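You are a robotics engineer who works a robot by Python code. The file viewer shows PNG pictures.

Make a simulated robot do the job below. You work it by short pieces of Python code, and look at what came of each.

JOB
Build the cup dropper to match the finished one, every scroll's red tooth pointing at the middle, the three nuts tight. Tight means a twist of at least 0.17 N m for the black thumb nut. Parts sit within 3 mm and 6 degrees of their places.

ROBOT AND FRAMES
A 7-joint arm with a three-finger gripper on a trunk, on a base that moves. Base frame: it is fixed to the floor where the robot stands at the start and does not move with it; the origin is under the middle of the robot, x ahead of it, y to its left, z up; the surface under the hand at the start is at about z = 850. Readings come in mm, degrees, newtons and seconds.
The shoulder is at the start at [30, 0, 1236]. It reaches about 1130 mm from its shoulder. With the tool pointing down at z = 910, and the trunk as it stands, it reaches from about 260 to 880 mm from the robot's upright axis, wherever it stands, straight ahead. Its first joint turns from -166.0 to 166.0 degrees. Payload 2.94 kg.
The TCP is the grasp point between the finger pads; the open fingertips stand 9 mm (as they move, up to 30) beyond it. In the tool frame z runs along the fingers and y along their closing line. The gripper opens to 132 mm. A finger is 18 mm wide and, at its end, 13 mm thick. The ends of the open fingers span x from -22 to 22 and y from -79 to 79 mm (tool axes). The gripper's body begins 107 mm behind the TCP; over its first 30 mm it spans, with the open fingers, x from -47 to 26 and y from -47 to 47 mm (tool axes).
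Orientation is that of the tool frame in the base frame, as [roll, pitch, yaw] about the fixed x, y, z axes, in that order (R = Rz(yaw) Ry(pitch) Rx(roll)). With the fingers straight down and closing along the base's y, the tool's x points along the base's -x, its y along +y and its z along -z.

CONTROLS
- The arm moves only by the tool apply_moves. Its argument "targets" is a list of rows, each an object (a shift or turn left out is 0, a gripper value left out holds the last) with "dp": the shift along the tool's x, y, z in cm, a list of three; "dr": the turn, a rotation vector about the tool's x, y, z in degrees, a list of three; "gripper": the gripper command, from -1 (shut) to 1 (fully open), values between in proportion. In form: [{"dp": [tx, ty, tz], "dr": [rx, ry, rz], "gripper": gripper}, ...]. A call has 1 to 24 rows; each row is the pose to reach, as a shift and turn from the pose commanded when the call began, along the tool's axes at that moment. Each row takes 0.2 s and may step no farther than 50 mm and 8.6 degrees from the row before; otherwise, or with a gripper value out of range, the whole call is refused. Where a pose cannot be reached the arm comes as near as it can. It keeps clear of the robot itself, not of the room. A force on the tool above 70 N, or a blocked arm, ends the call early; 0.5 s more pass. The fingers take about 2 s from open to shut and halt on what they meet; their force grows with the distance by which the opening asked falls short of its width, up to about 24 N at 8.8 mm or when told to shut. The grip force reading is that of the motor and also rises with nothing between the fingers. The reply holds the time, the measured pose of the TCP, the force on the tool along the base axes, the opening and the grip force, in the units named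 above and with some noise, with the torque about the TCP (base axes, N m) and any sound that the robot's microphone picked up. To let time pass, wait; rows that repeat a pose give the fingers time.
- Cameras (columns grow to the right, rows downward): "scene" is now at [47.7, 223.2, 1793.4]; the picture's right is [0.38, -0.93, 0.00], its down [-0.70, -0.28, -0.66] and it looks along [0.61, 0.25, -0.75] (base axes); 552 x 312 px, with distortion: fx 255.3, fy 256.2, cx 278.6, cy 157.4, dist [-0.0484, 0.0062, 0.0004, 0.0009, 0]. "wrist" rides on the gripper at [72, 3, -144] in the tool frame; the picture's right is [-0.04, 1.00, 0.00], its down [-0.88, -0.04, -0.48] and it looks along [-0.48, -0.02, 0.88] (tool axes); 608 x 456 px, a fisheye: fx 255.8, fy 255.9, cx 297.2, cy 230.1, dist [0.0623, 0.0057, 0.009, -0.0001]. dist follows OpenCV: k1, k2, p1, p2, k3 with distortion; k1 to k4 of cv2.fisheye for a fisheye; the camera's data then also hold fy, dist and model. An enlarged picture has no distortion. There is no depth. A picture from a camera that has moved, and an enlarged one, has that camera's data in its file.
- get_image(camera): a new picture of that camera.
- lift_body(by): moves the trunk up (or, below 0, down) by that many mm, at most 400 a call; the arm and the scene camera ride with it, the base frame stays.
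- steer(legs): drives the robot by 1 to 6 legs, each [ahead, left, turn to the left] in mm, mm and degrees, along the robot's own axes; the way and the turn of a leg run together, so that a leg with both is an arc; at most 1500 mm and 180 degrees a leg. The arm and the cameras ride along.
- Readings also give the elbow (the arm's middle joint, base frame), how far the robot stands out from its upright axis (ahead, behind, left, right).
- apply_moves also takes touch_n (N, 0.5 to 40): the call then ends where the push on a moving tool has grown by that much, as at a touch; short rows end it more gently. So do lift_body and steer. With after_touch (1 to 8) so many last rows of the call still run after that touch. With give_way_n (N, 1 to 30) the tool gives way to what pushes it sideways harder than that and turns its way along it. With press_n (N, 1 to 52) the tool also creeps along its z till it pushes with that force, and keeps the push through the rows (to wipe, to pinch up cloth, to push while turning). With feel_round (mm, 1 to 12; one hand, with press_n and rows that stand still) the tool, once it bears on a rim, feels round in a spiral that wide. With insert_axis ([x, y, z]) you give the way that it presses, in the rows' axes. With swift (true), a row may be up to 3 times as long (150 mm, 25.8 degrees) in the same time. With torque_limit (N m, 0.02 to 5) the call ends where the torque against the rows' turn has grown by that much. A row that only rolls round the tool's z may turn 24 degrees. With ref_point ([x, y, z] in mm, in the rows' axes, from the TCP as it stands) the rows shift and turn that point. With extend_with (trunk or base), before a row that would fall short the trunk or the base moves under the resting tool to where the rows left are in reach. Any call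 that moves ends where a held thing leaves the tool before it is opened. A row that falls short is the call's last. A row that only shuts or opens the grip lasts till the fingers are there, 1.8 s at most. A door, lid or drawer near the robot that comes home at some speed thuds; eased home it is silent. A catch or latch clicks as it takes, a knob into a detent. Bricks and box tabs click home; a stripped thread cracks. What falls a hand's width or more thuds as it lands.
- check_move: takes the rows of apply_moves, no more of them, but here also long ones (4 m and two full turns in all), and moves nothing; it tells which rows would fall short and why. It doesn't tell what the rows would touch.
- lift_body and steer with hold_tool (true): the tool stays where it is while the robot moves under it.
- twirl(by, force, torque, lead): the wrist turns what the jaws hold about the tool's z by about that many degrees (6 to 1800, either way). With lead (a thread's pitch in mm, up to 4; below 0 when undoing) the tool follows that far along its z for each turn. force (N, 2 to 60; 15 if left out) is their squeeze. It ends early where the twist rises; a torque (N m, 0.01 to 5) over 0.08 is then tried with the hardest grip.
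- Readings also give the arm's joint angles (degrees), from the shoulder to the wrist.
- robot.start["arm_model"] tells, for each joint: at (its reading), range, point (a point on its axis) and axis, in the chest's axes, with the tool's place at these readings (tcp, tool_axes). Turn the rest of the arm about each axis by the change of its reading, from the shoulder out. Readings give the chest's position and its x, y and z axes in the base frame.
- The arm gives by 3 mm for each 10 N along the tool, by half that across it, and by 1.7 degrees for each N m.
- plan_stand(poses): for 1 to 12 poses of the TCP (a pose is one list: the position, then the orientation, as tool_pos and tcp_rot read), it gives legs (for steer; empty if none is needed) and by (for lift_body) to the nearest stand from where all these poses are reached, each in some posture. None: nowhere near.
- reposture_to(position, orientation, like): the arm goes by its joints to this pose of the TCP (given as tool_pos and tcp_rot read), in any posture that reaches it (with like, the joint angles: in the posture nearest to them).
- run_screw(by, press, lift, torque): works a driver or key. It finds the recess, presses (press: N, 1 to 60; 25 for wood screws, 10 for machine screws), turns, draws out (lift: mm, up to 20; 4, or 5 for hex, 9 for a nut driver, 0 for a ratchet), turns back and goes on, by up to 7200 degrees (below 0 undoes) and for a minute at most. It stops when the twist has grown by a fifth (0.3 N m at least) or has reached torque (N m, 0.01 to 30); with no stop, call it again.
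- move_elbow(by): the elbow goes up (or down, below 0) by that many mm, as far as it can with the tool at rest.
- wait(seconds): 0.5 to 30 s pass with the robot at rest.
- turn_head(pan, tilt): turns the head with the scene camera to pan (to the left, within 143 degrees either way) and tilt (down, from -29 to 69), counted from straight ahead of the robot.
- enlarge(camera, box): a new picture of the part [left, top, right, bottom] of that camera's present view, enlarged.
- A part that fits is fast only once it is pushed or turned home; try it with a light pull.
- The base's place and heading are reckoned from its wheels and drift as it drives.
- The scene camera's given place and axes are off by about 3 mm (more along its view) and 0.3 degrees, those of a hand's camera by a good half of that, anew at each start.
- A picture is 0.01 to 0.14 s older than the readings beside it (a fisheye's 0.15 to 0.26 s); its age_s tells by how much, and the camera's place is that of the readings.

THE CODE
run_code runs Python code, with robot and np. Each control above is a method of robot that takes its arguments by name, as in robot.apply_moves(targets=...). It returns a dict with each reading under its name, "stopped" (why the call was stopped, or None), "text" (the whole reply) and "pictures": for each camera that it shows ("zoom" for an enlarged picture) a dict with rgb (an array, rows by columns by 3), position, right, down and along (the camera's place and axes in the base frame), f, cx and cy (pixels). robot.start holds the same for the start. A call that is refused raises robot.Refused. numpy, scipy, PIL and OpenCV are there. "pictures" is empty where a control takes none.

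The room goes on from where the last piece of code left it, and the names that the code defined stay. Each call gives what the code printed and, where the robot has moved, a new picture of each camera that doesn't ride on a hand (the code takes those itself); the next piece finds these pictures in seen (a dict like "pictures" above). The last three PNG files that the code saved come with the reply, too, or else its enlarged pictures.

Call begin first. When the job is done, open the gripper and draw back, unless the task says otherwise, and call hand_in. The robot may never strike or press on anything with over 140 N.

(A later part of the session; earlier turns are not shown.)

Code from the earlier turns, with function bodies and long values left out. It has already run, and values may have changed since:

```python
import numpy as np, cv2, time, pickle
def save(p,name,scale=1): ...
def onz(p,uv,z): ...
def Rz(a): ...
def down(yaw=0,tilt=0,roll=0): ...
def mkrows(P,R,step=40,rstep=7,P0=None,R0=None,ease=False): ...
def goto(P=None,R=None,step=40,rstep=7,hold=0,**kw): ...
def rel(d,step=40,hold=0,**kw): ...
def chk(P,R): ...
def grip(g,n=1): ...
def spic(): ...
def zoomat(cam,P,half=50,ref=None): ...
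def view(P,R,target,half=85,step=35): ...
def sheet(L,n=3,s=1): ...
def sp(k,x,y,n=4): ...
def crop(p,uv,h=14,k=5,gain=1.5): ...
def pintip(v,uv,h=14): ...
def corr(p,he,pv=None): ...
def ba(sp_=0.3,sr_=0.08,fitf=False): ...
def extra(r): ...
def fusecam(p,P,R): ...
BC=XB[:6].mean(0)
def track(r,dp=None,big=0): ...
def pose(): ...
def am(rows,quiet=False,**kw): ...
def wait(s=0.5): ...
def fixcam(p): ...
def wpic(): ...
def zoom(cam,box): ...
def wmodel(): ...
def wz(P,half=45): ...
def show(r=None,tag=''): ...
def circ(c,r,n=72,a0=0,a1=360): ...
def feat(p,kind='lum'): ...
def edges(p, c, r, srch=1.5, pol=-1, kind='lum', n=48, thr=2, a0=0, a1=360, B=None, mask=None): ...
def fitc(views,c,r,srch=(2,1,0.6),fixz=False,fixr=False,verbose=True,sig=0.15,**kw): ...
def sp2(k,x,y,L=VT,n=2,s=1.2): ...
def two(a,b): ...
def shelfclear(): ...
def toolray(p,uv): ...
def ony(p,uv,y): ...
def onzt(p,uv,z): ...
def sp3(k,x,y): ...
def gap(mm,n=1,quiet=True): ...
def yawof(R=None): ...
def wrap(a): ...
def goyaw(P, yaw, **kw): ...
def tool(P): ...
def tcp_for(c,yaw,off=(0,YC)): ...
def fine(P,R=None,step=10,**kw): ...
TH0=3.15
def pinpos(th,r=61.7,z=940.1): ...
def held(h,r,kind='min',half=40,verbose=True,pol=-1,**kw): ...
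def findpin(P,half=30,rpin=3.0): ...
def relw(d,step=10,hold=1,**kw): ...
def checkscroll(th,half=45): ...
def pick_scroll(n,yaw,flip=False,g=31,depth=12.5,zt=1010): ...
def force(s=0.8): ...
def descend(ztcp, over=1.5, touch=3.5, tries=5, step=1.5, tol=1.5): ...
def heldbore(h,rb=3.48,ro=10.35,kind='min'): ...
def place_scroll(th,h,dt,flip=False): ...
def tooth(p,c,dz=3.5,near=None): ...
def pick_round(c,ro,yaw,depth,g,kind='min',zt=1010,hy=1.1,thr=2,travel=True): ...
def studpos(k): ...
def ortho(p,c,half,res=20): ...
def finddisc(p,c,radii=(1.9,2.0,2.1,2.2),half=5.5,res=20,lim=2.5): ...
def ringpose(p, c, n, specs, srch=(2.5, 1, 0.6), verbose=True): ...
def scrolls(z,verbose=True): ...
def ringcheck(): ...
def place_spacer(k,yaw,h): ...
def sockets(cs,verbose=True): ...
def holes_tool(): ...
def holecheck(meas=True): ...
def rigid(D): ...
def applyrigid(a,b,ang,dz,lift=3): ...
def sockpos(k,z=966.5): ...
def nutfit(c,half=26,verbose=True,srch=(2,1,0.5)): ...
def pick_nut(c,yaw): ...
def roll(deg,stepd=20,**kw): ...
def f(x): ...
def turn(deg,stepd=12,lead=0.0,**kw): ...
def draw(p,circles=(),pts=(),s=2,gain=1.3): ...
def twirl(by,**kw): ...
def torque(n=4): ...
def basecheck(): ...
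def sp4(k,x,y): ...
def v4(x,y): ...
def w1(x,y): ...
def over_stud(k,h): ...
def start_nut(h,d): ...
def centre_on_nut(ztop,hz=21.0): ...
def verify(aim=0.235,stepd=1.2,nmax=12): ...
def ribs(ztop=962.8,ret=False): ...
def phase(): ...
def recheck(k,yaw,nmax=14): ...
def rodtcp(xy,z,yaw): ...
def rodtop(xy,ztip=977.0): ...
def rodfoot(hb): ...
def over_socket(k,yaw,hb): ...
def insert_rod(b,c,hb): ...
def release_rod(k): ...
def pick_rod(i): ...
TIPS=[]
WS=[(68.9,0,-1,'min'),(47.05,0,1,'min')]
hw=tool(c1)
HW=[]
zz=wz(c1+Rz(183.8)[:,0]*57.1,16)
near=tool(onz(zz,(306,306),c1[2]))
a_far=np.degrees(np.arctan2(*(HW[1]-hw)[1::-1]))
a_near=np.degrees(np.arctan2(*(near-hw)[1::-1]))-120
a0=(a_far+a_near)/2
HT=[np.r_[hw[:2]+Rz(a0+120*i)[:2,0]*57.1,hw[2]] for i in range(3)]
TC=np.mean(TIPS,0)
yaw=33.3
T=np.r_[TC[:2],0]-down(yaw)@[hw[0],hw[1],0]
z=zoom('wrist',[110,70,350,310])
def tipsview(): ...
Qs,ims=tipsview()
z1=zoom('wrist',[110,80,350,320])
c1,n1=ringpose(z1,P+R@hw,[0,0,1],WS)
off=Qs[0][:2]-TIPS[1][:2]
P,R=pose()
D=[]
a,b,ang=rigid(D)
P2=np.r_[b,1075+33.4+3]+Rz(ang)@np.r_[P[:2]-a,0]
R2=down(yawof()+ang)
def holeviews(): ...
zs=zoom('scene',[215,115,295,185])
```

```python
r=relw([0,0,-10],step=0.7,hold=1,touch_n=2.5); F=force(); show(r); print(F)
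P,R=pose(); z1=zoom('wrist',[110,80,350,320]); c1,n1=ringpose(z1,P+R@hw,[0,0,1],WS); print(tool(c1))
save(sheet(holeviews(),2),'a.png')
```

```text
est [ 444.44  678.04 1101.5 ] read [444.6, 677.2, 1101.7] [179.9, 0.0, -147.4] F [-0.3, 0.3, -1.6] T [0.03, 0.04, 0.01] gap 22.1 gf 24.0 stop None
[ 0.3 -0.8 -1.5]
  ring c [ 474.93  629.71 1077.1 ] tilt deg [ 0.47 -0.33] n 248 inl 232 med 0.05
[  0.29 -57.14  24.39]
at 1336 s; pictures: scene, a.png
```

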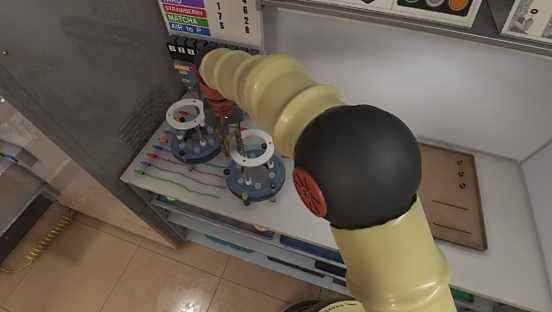

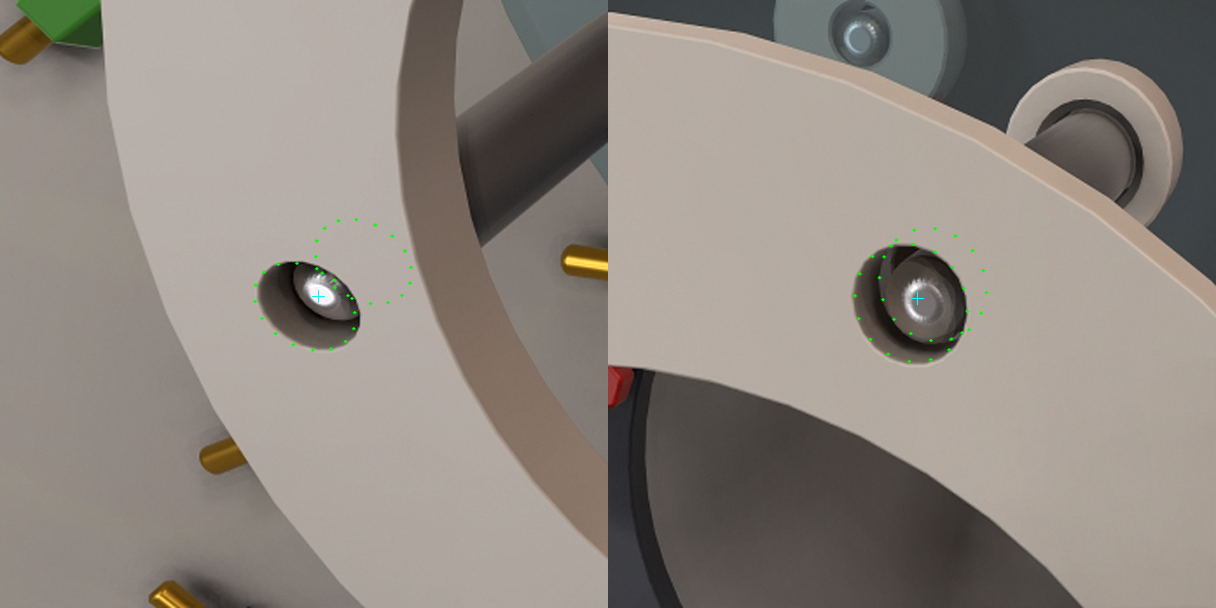

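```python
r=relw([0,0,-8.5],step=0.6,hold=0,touch_n=2.5); F=force(); show(r); print(F)
P,R=pose(); z1=zoom('wrist',[110,80,350,320]); c1,n1=ringpose(z1,P+R@hw,[0,0,1],WS); print(tool(c1))
save(sheet(holeviews(),2),'a.png')
```

```text
est [ 444.43  678.05 1092.89] read [444.5, 678.3, 1092.3] [-179.9, 0.0, -147.5] F [-0.8, -0.1, 1.0] T [-0.14, -0.07, -0.1] gap 22.1 gf 24.4 stop None
[-1.8  0.5  0.7]
  ring c [ 474.98  629.72 1069.05] tilt deg [ 0.22 -0.06] n 251 inl 238 med 0.05
[  0.23 -57.17  24.37]
at 1340 s; pictures: scene, a.png
```

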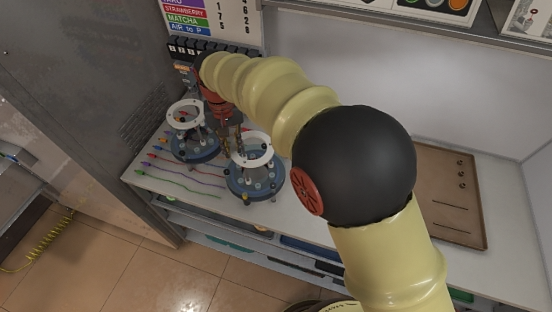

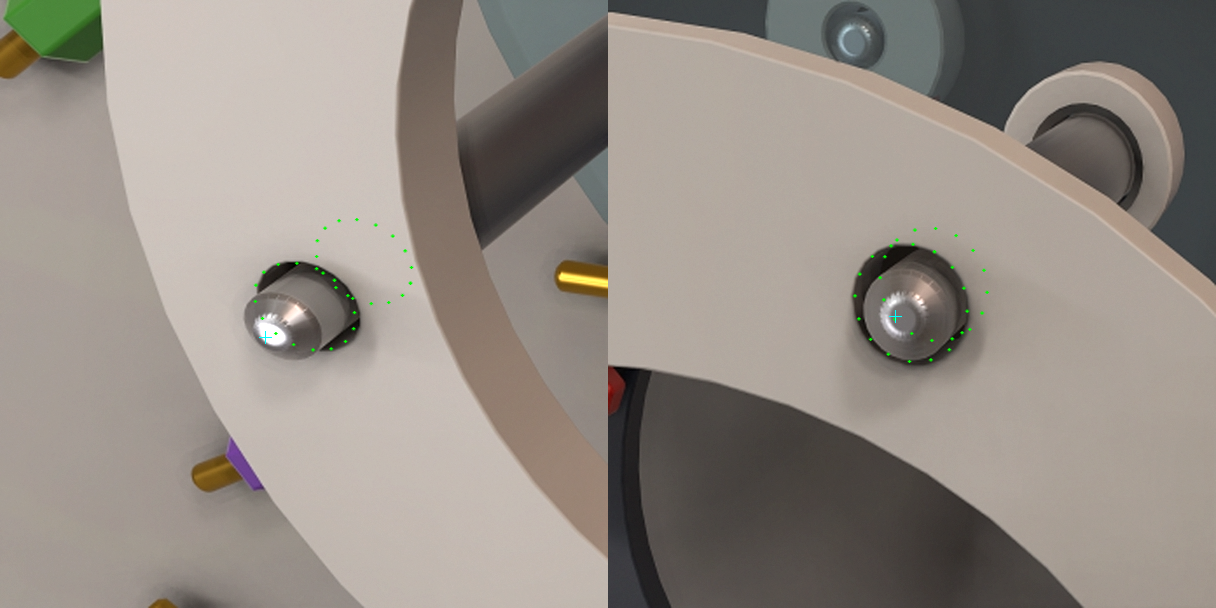

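```python
gap(32); wait(); show(); relw([0,0,14],step=3); relw([0,0,45],step=15); gap(132)
goyaw(np.r_[BC[:2]+[72,-4],1180],0); fine(np.r_[BC[:2]+[72,-4],1175],down(0)); wait()
z=wz(np.r_[BC[:2],1000],100); c1,n1=ringpose(z,np.r_[BC[:2],1069.5],[0,0,1],WS); save(draw(z,s=2),'a.png')
goto([520,560,1160],down(0)); goto([430,420,1160],down(0)); wait()
zs=zoom('scene',[150,90,310,215]); save(zs,'b.png',2)
```

```text
est [ 444.67  678.5  1093.17] read [445.2, 679.4, 1092.9] [179.7, 0.0, -147.7] F [-0.6, 0.4, -0.9] T [0.03, -0.02, 0.01] gap 32.1 gf 0.1 stop None
  ring c [ 475.29  629.05 1069.28] tilt deg [-0.47 -0.28] n 293 inl 292 med 0.04
at 1353 s; pictures: scene, a.png, b.png
```

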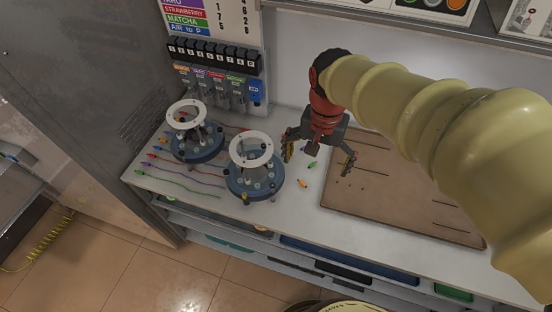

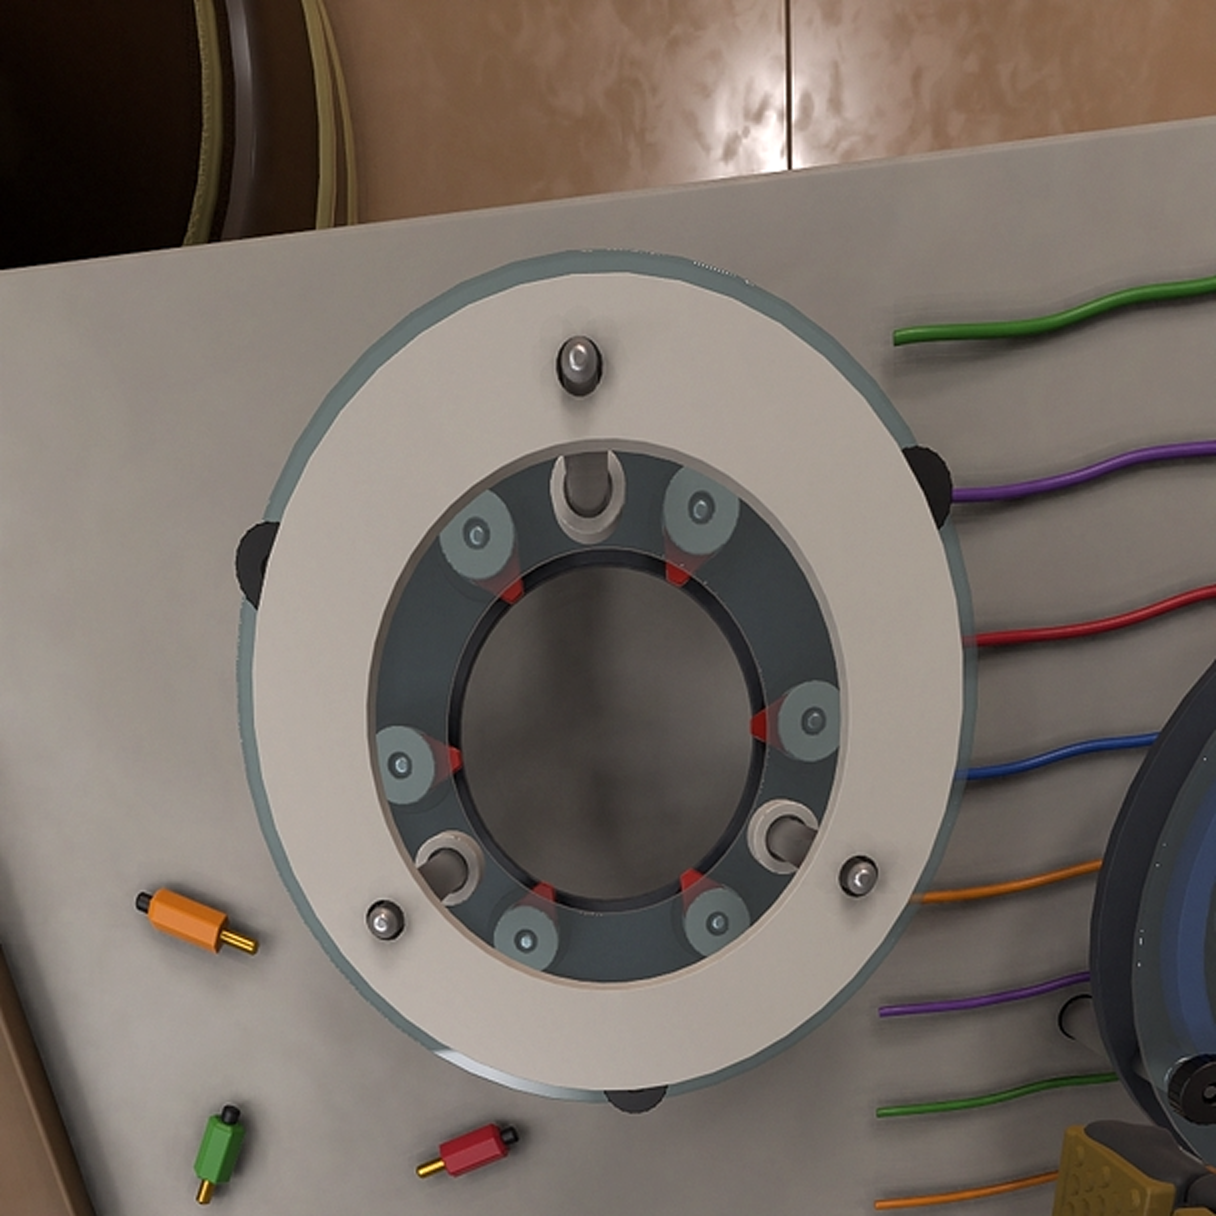

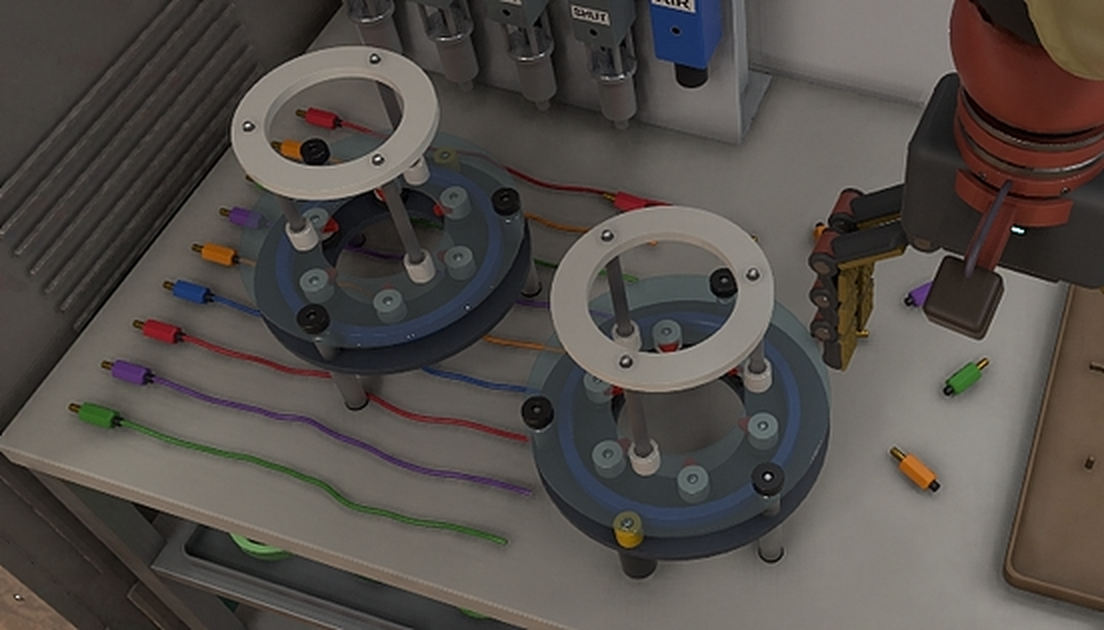

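```python
goyaw([470,420,1100],70); chk([440,435,1000],down(80,-40))
goto([440,435,1000],down(80,-40),step=20,rstep=5,hold=1); wait(); show()
z=wz(np.r_[BC[:2],965],85); save(np.clip(z['rgb'][::-1,::-1]*1.4,0,255),'a.png',2)
ims=[np.clip(wz(studpos(k)-[0,0,18],20)['rgb'][::-1,::-1]*1.6,0,255).astype(np.uint8) for k in range(3)]
save(sheet(ims,3,0.85),'b.png')
goto([450,420,1120],down(70),step=20,rstep=5)
goyaw([520,560,1160],0); fine(np.r_[BC[:2]+[72,-4],1160],down(0)); wait()
cs=[];ts=[];ims=[]
for k in range(6):
    th=TH0+30+60*k; c=pinpos(th,z=940.5); z=wz(c,24); c,r=fitc(z,c,10.42,srch=(2.5,1,0.5),kind='min',fixz=True,fixr=True,verbose=False,a0=th+100,a1=th+260+0) if 0 else fitc(z,c,10.42,srch=(2,1,0.5),kind='min',fixz=True,fixr=True,verbose=False)
    im,g=ortho(z,c+[0,0,-3.5],22,10); im=np.clip(im*1.7,0,255).astype(np.uint8)
    for dd,col in ((0,(0,255,0)),(6,(255,255,0)),(-6,(255,255,0))):
        e=np.array([220,220])+220*Rz(th+180+dd)[:2,0]; cv2.line(im,(220,220),tuple(e.astype(int).tolist()),col,1)
    ims.append(im); print(round(th),c[:2]-pinpos(th)[:2])
save(sheet(ims,3),'c.png')
goto([520,560,1165],down(0)); goto([430,380,1160],down(0)); wait(); show()
```

```text
every row is in reach
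 est [440.95 433.89 998.89] read [441.2, 433.6, 998.6] [179.8, 40.2, -100.4] F [0.2, 1.1, -0.4] T [-0.01, -0.02, -0.01] gap 131.9 gf 0.1 stop None
33 [ 1.   -0.59]
93 [ 0.79 -0.68]
153 [ 0.35 -0.03]
213 [ 0.31 -0.34]
273 [ 0.79 -0.75]
333 [ 0.39 -0.49]
 est [ 427.75  379.87 1162.84] read [427.8, 380.1, 1162.7] [-179.7, -0.1, 179.7] F [-0.7, -0.8, -0.2] T [-0.01, -0.01, -0.03] gap 131.9 gf 0.0 stop None
at 1370 s; pictures: scene, a.png, b.png, c.png
```

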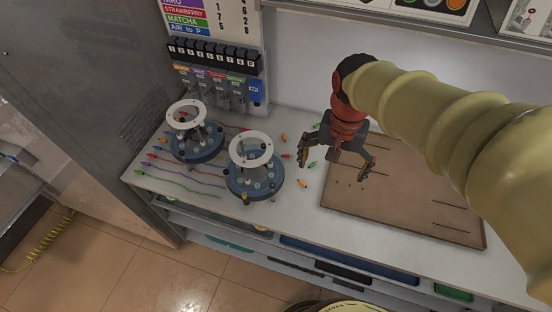

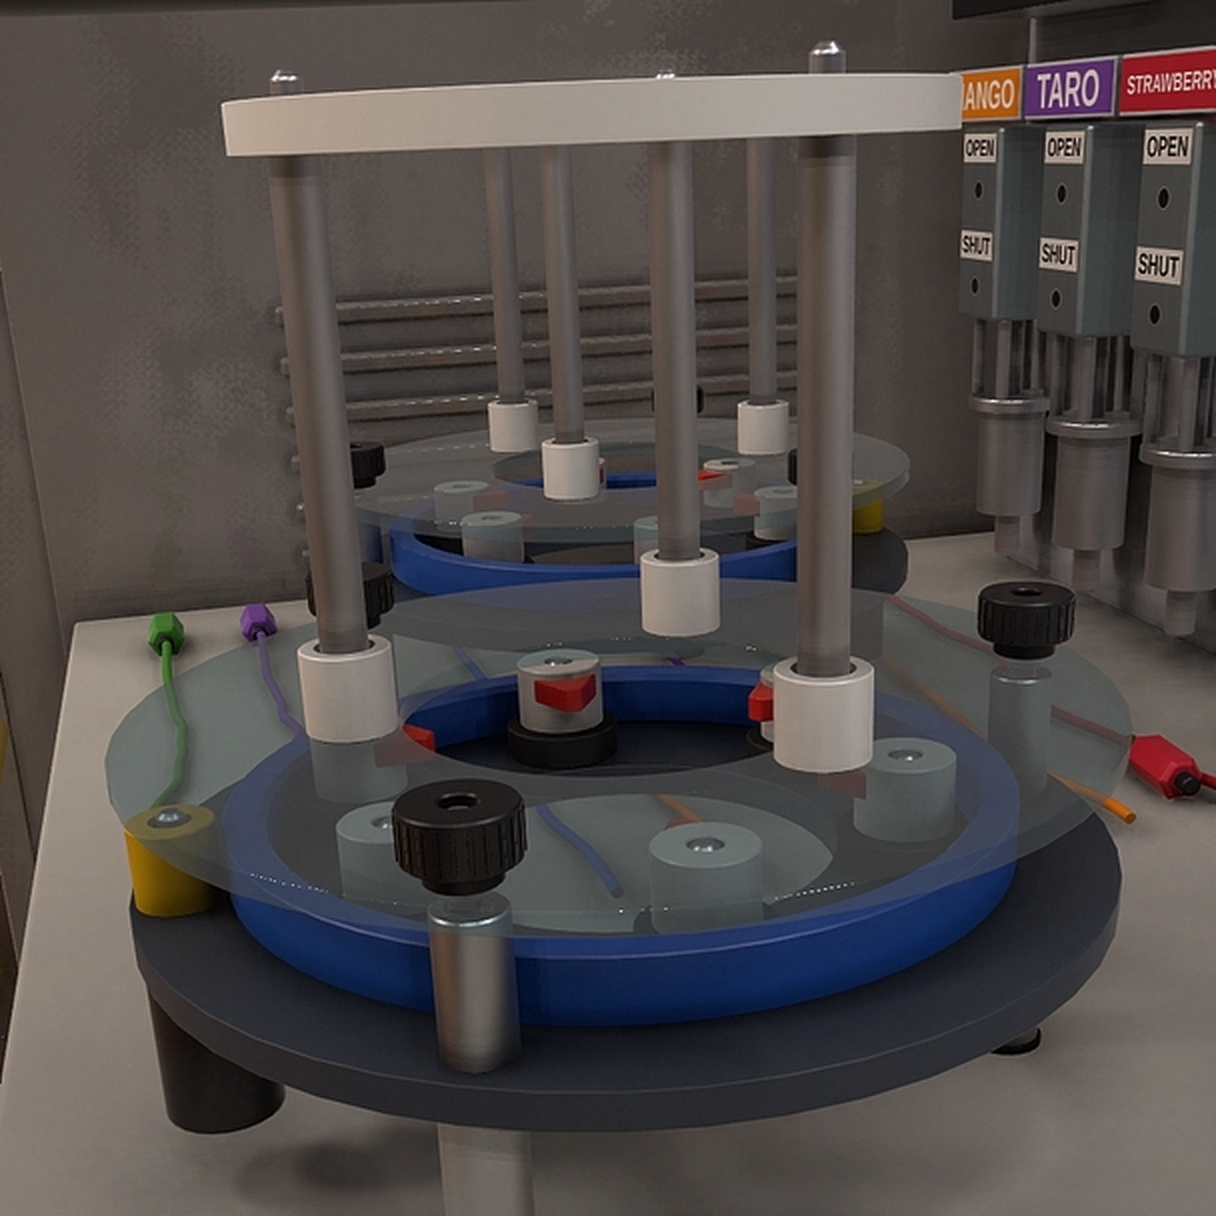

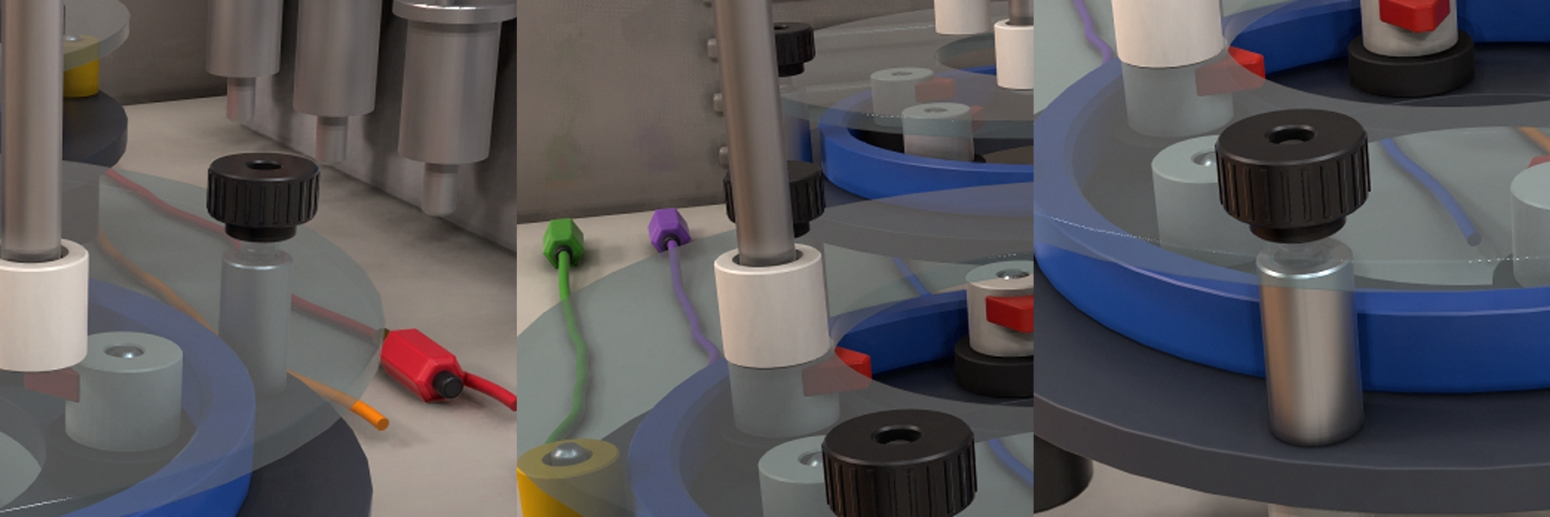

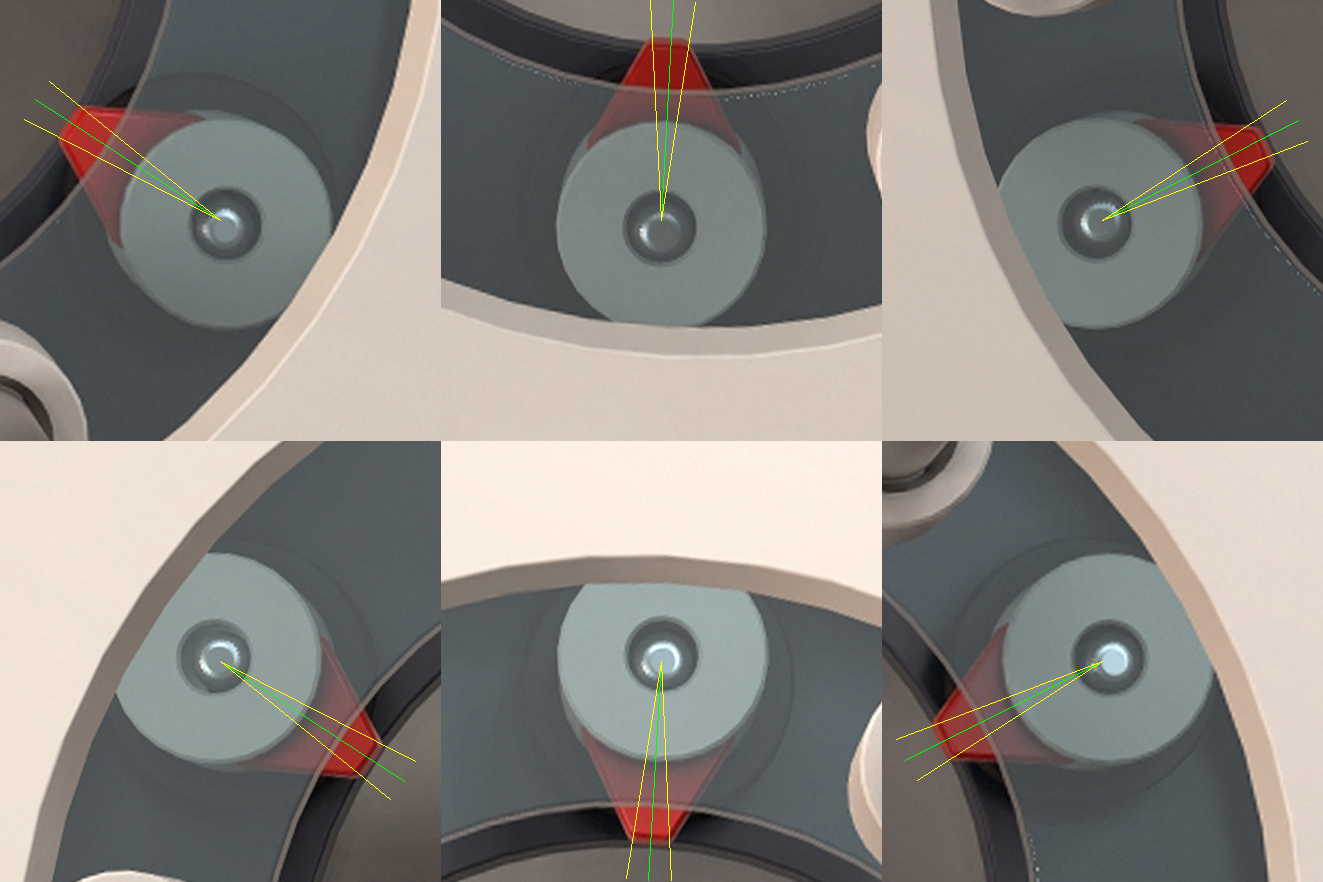

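Request:
hand_in()

```text
Handed in.
```

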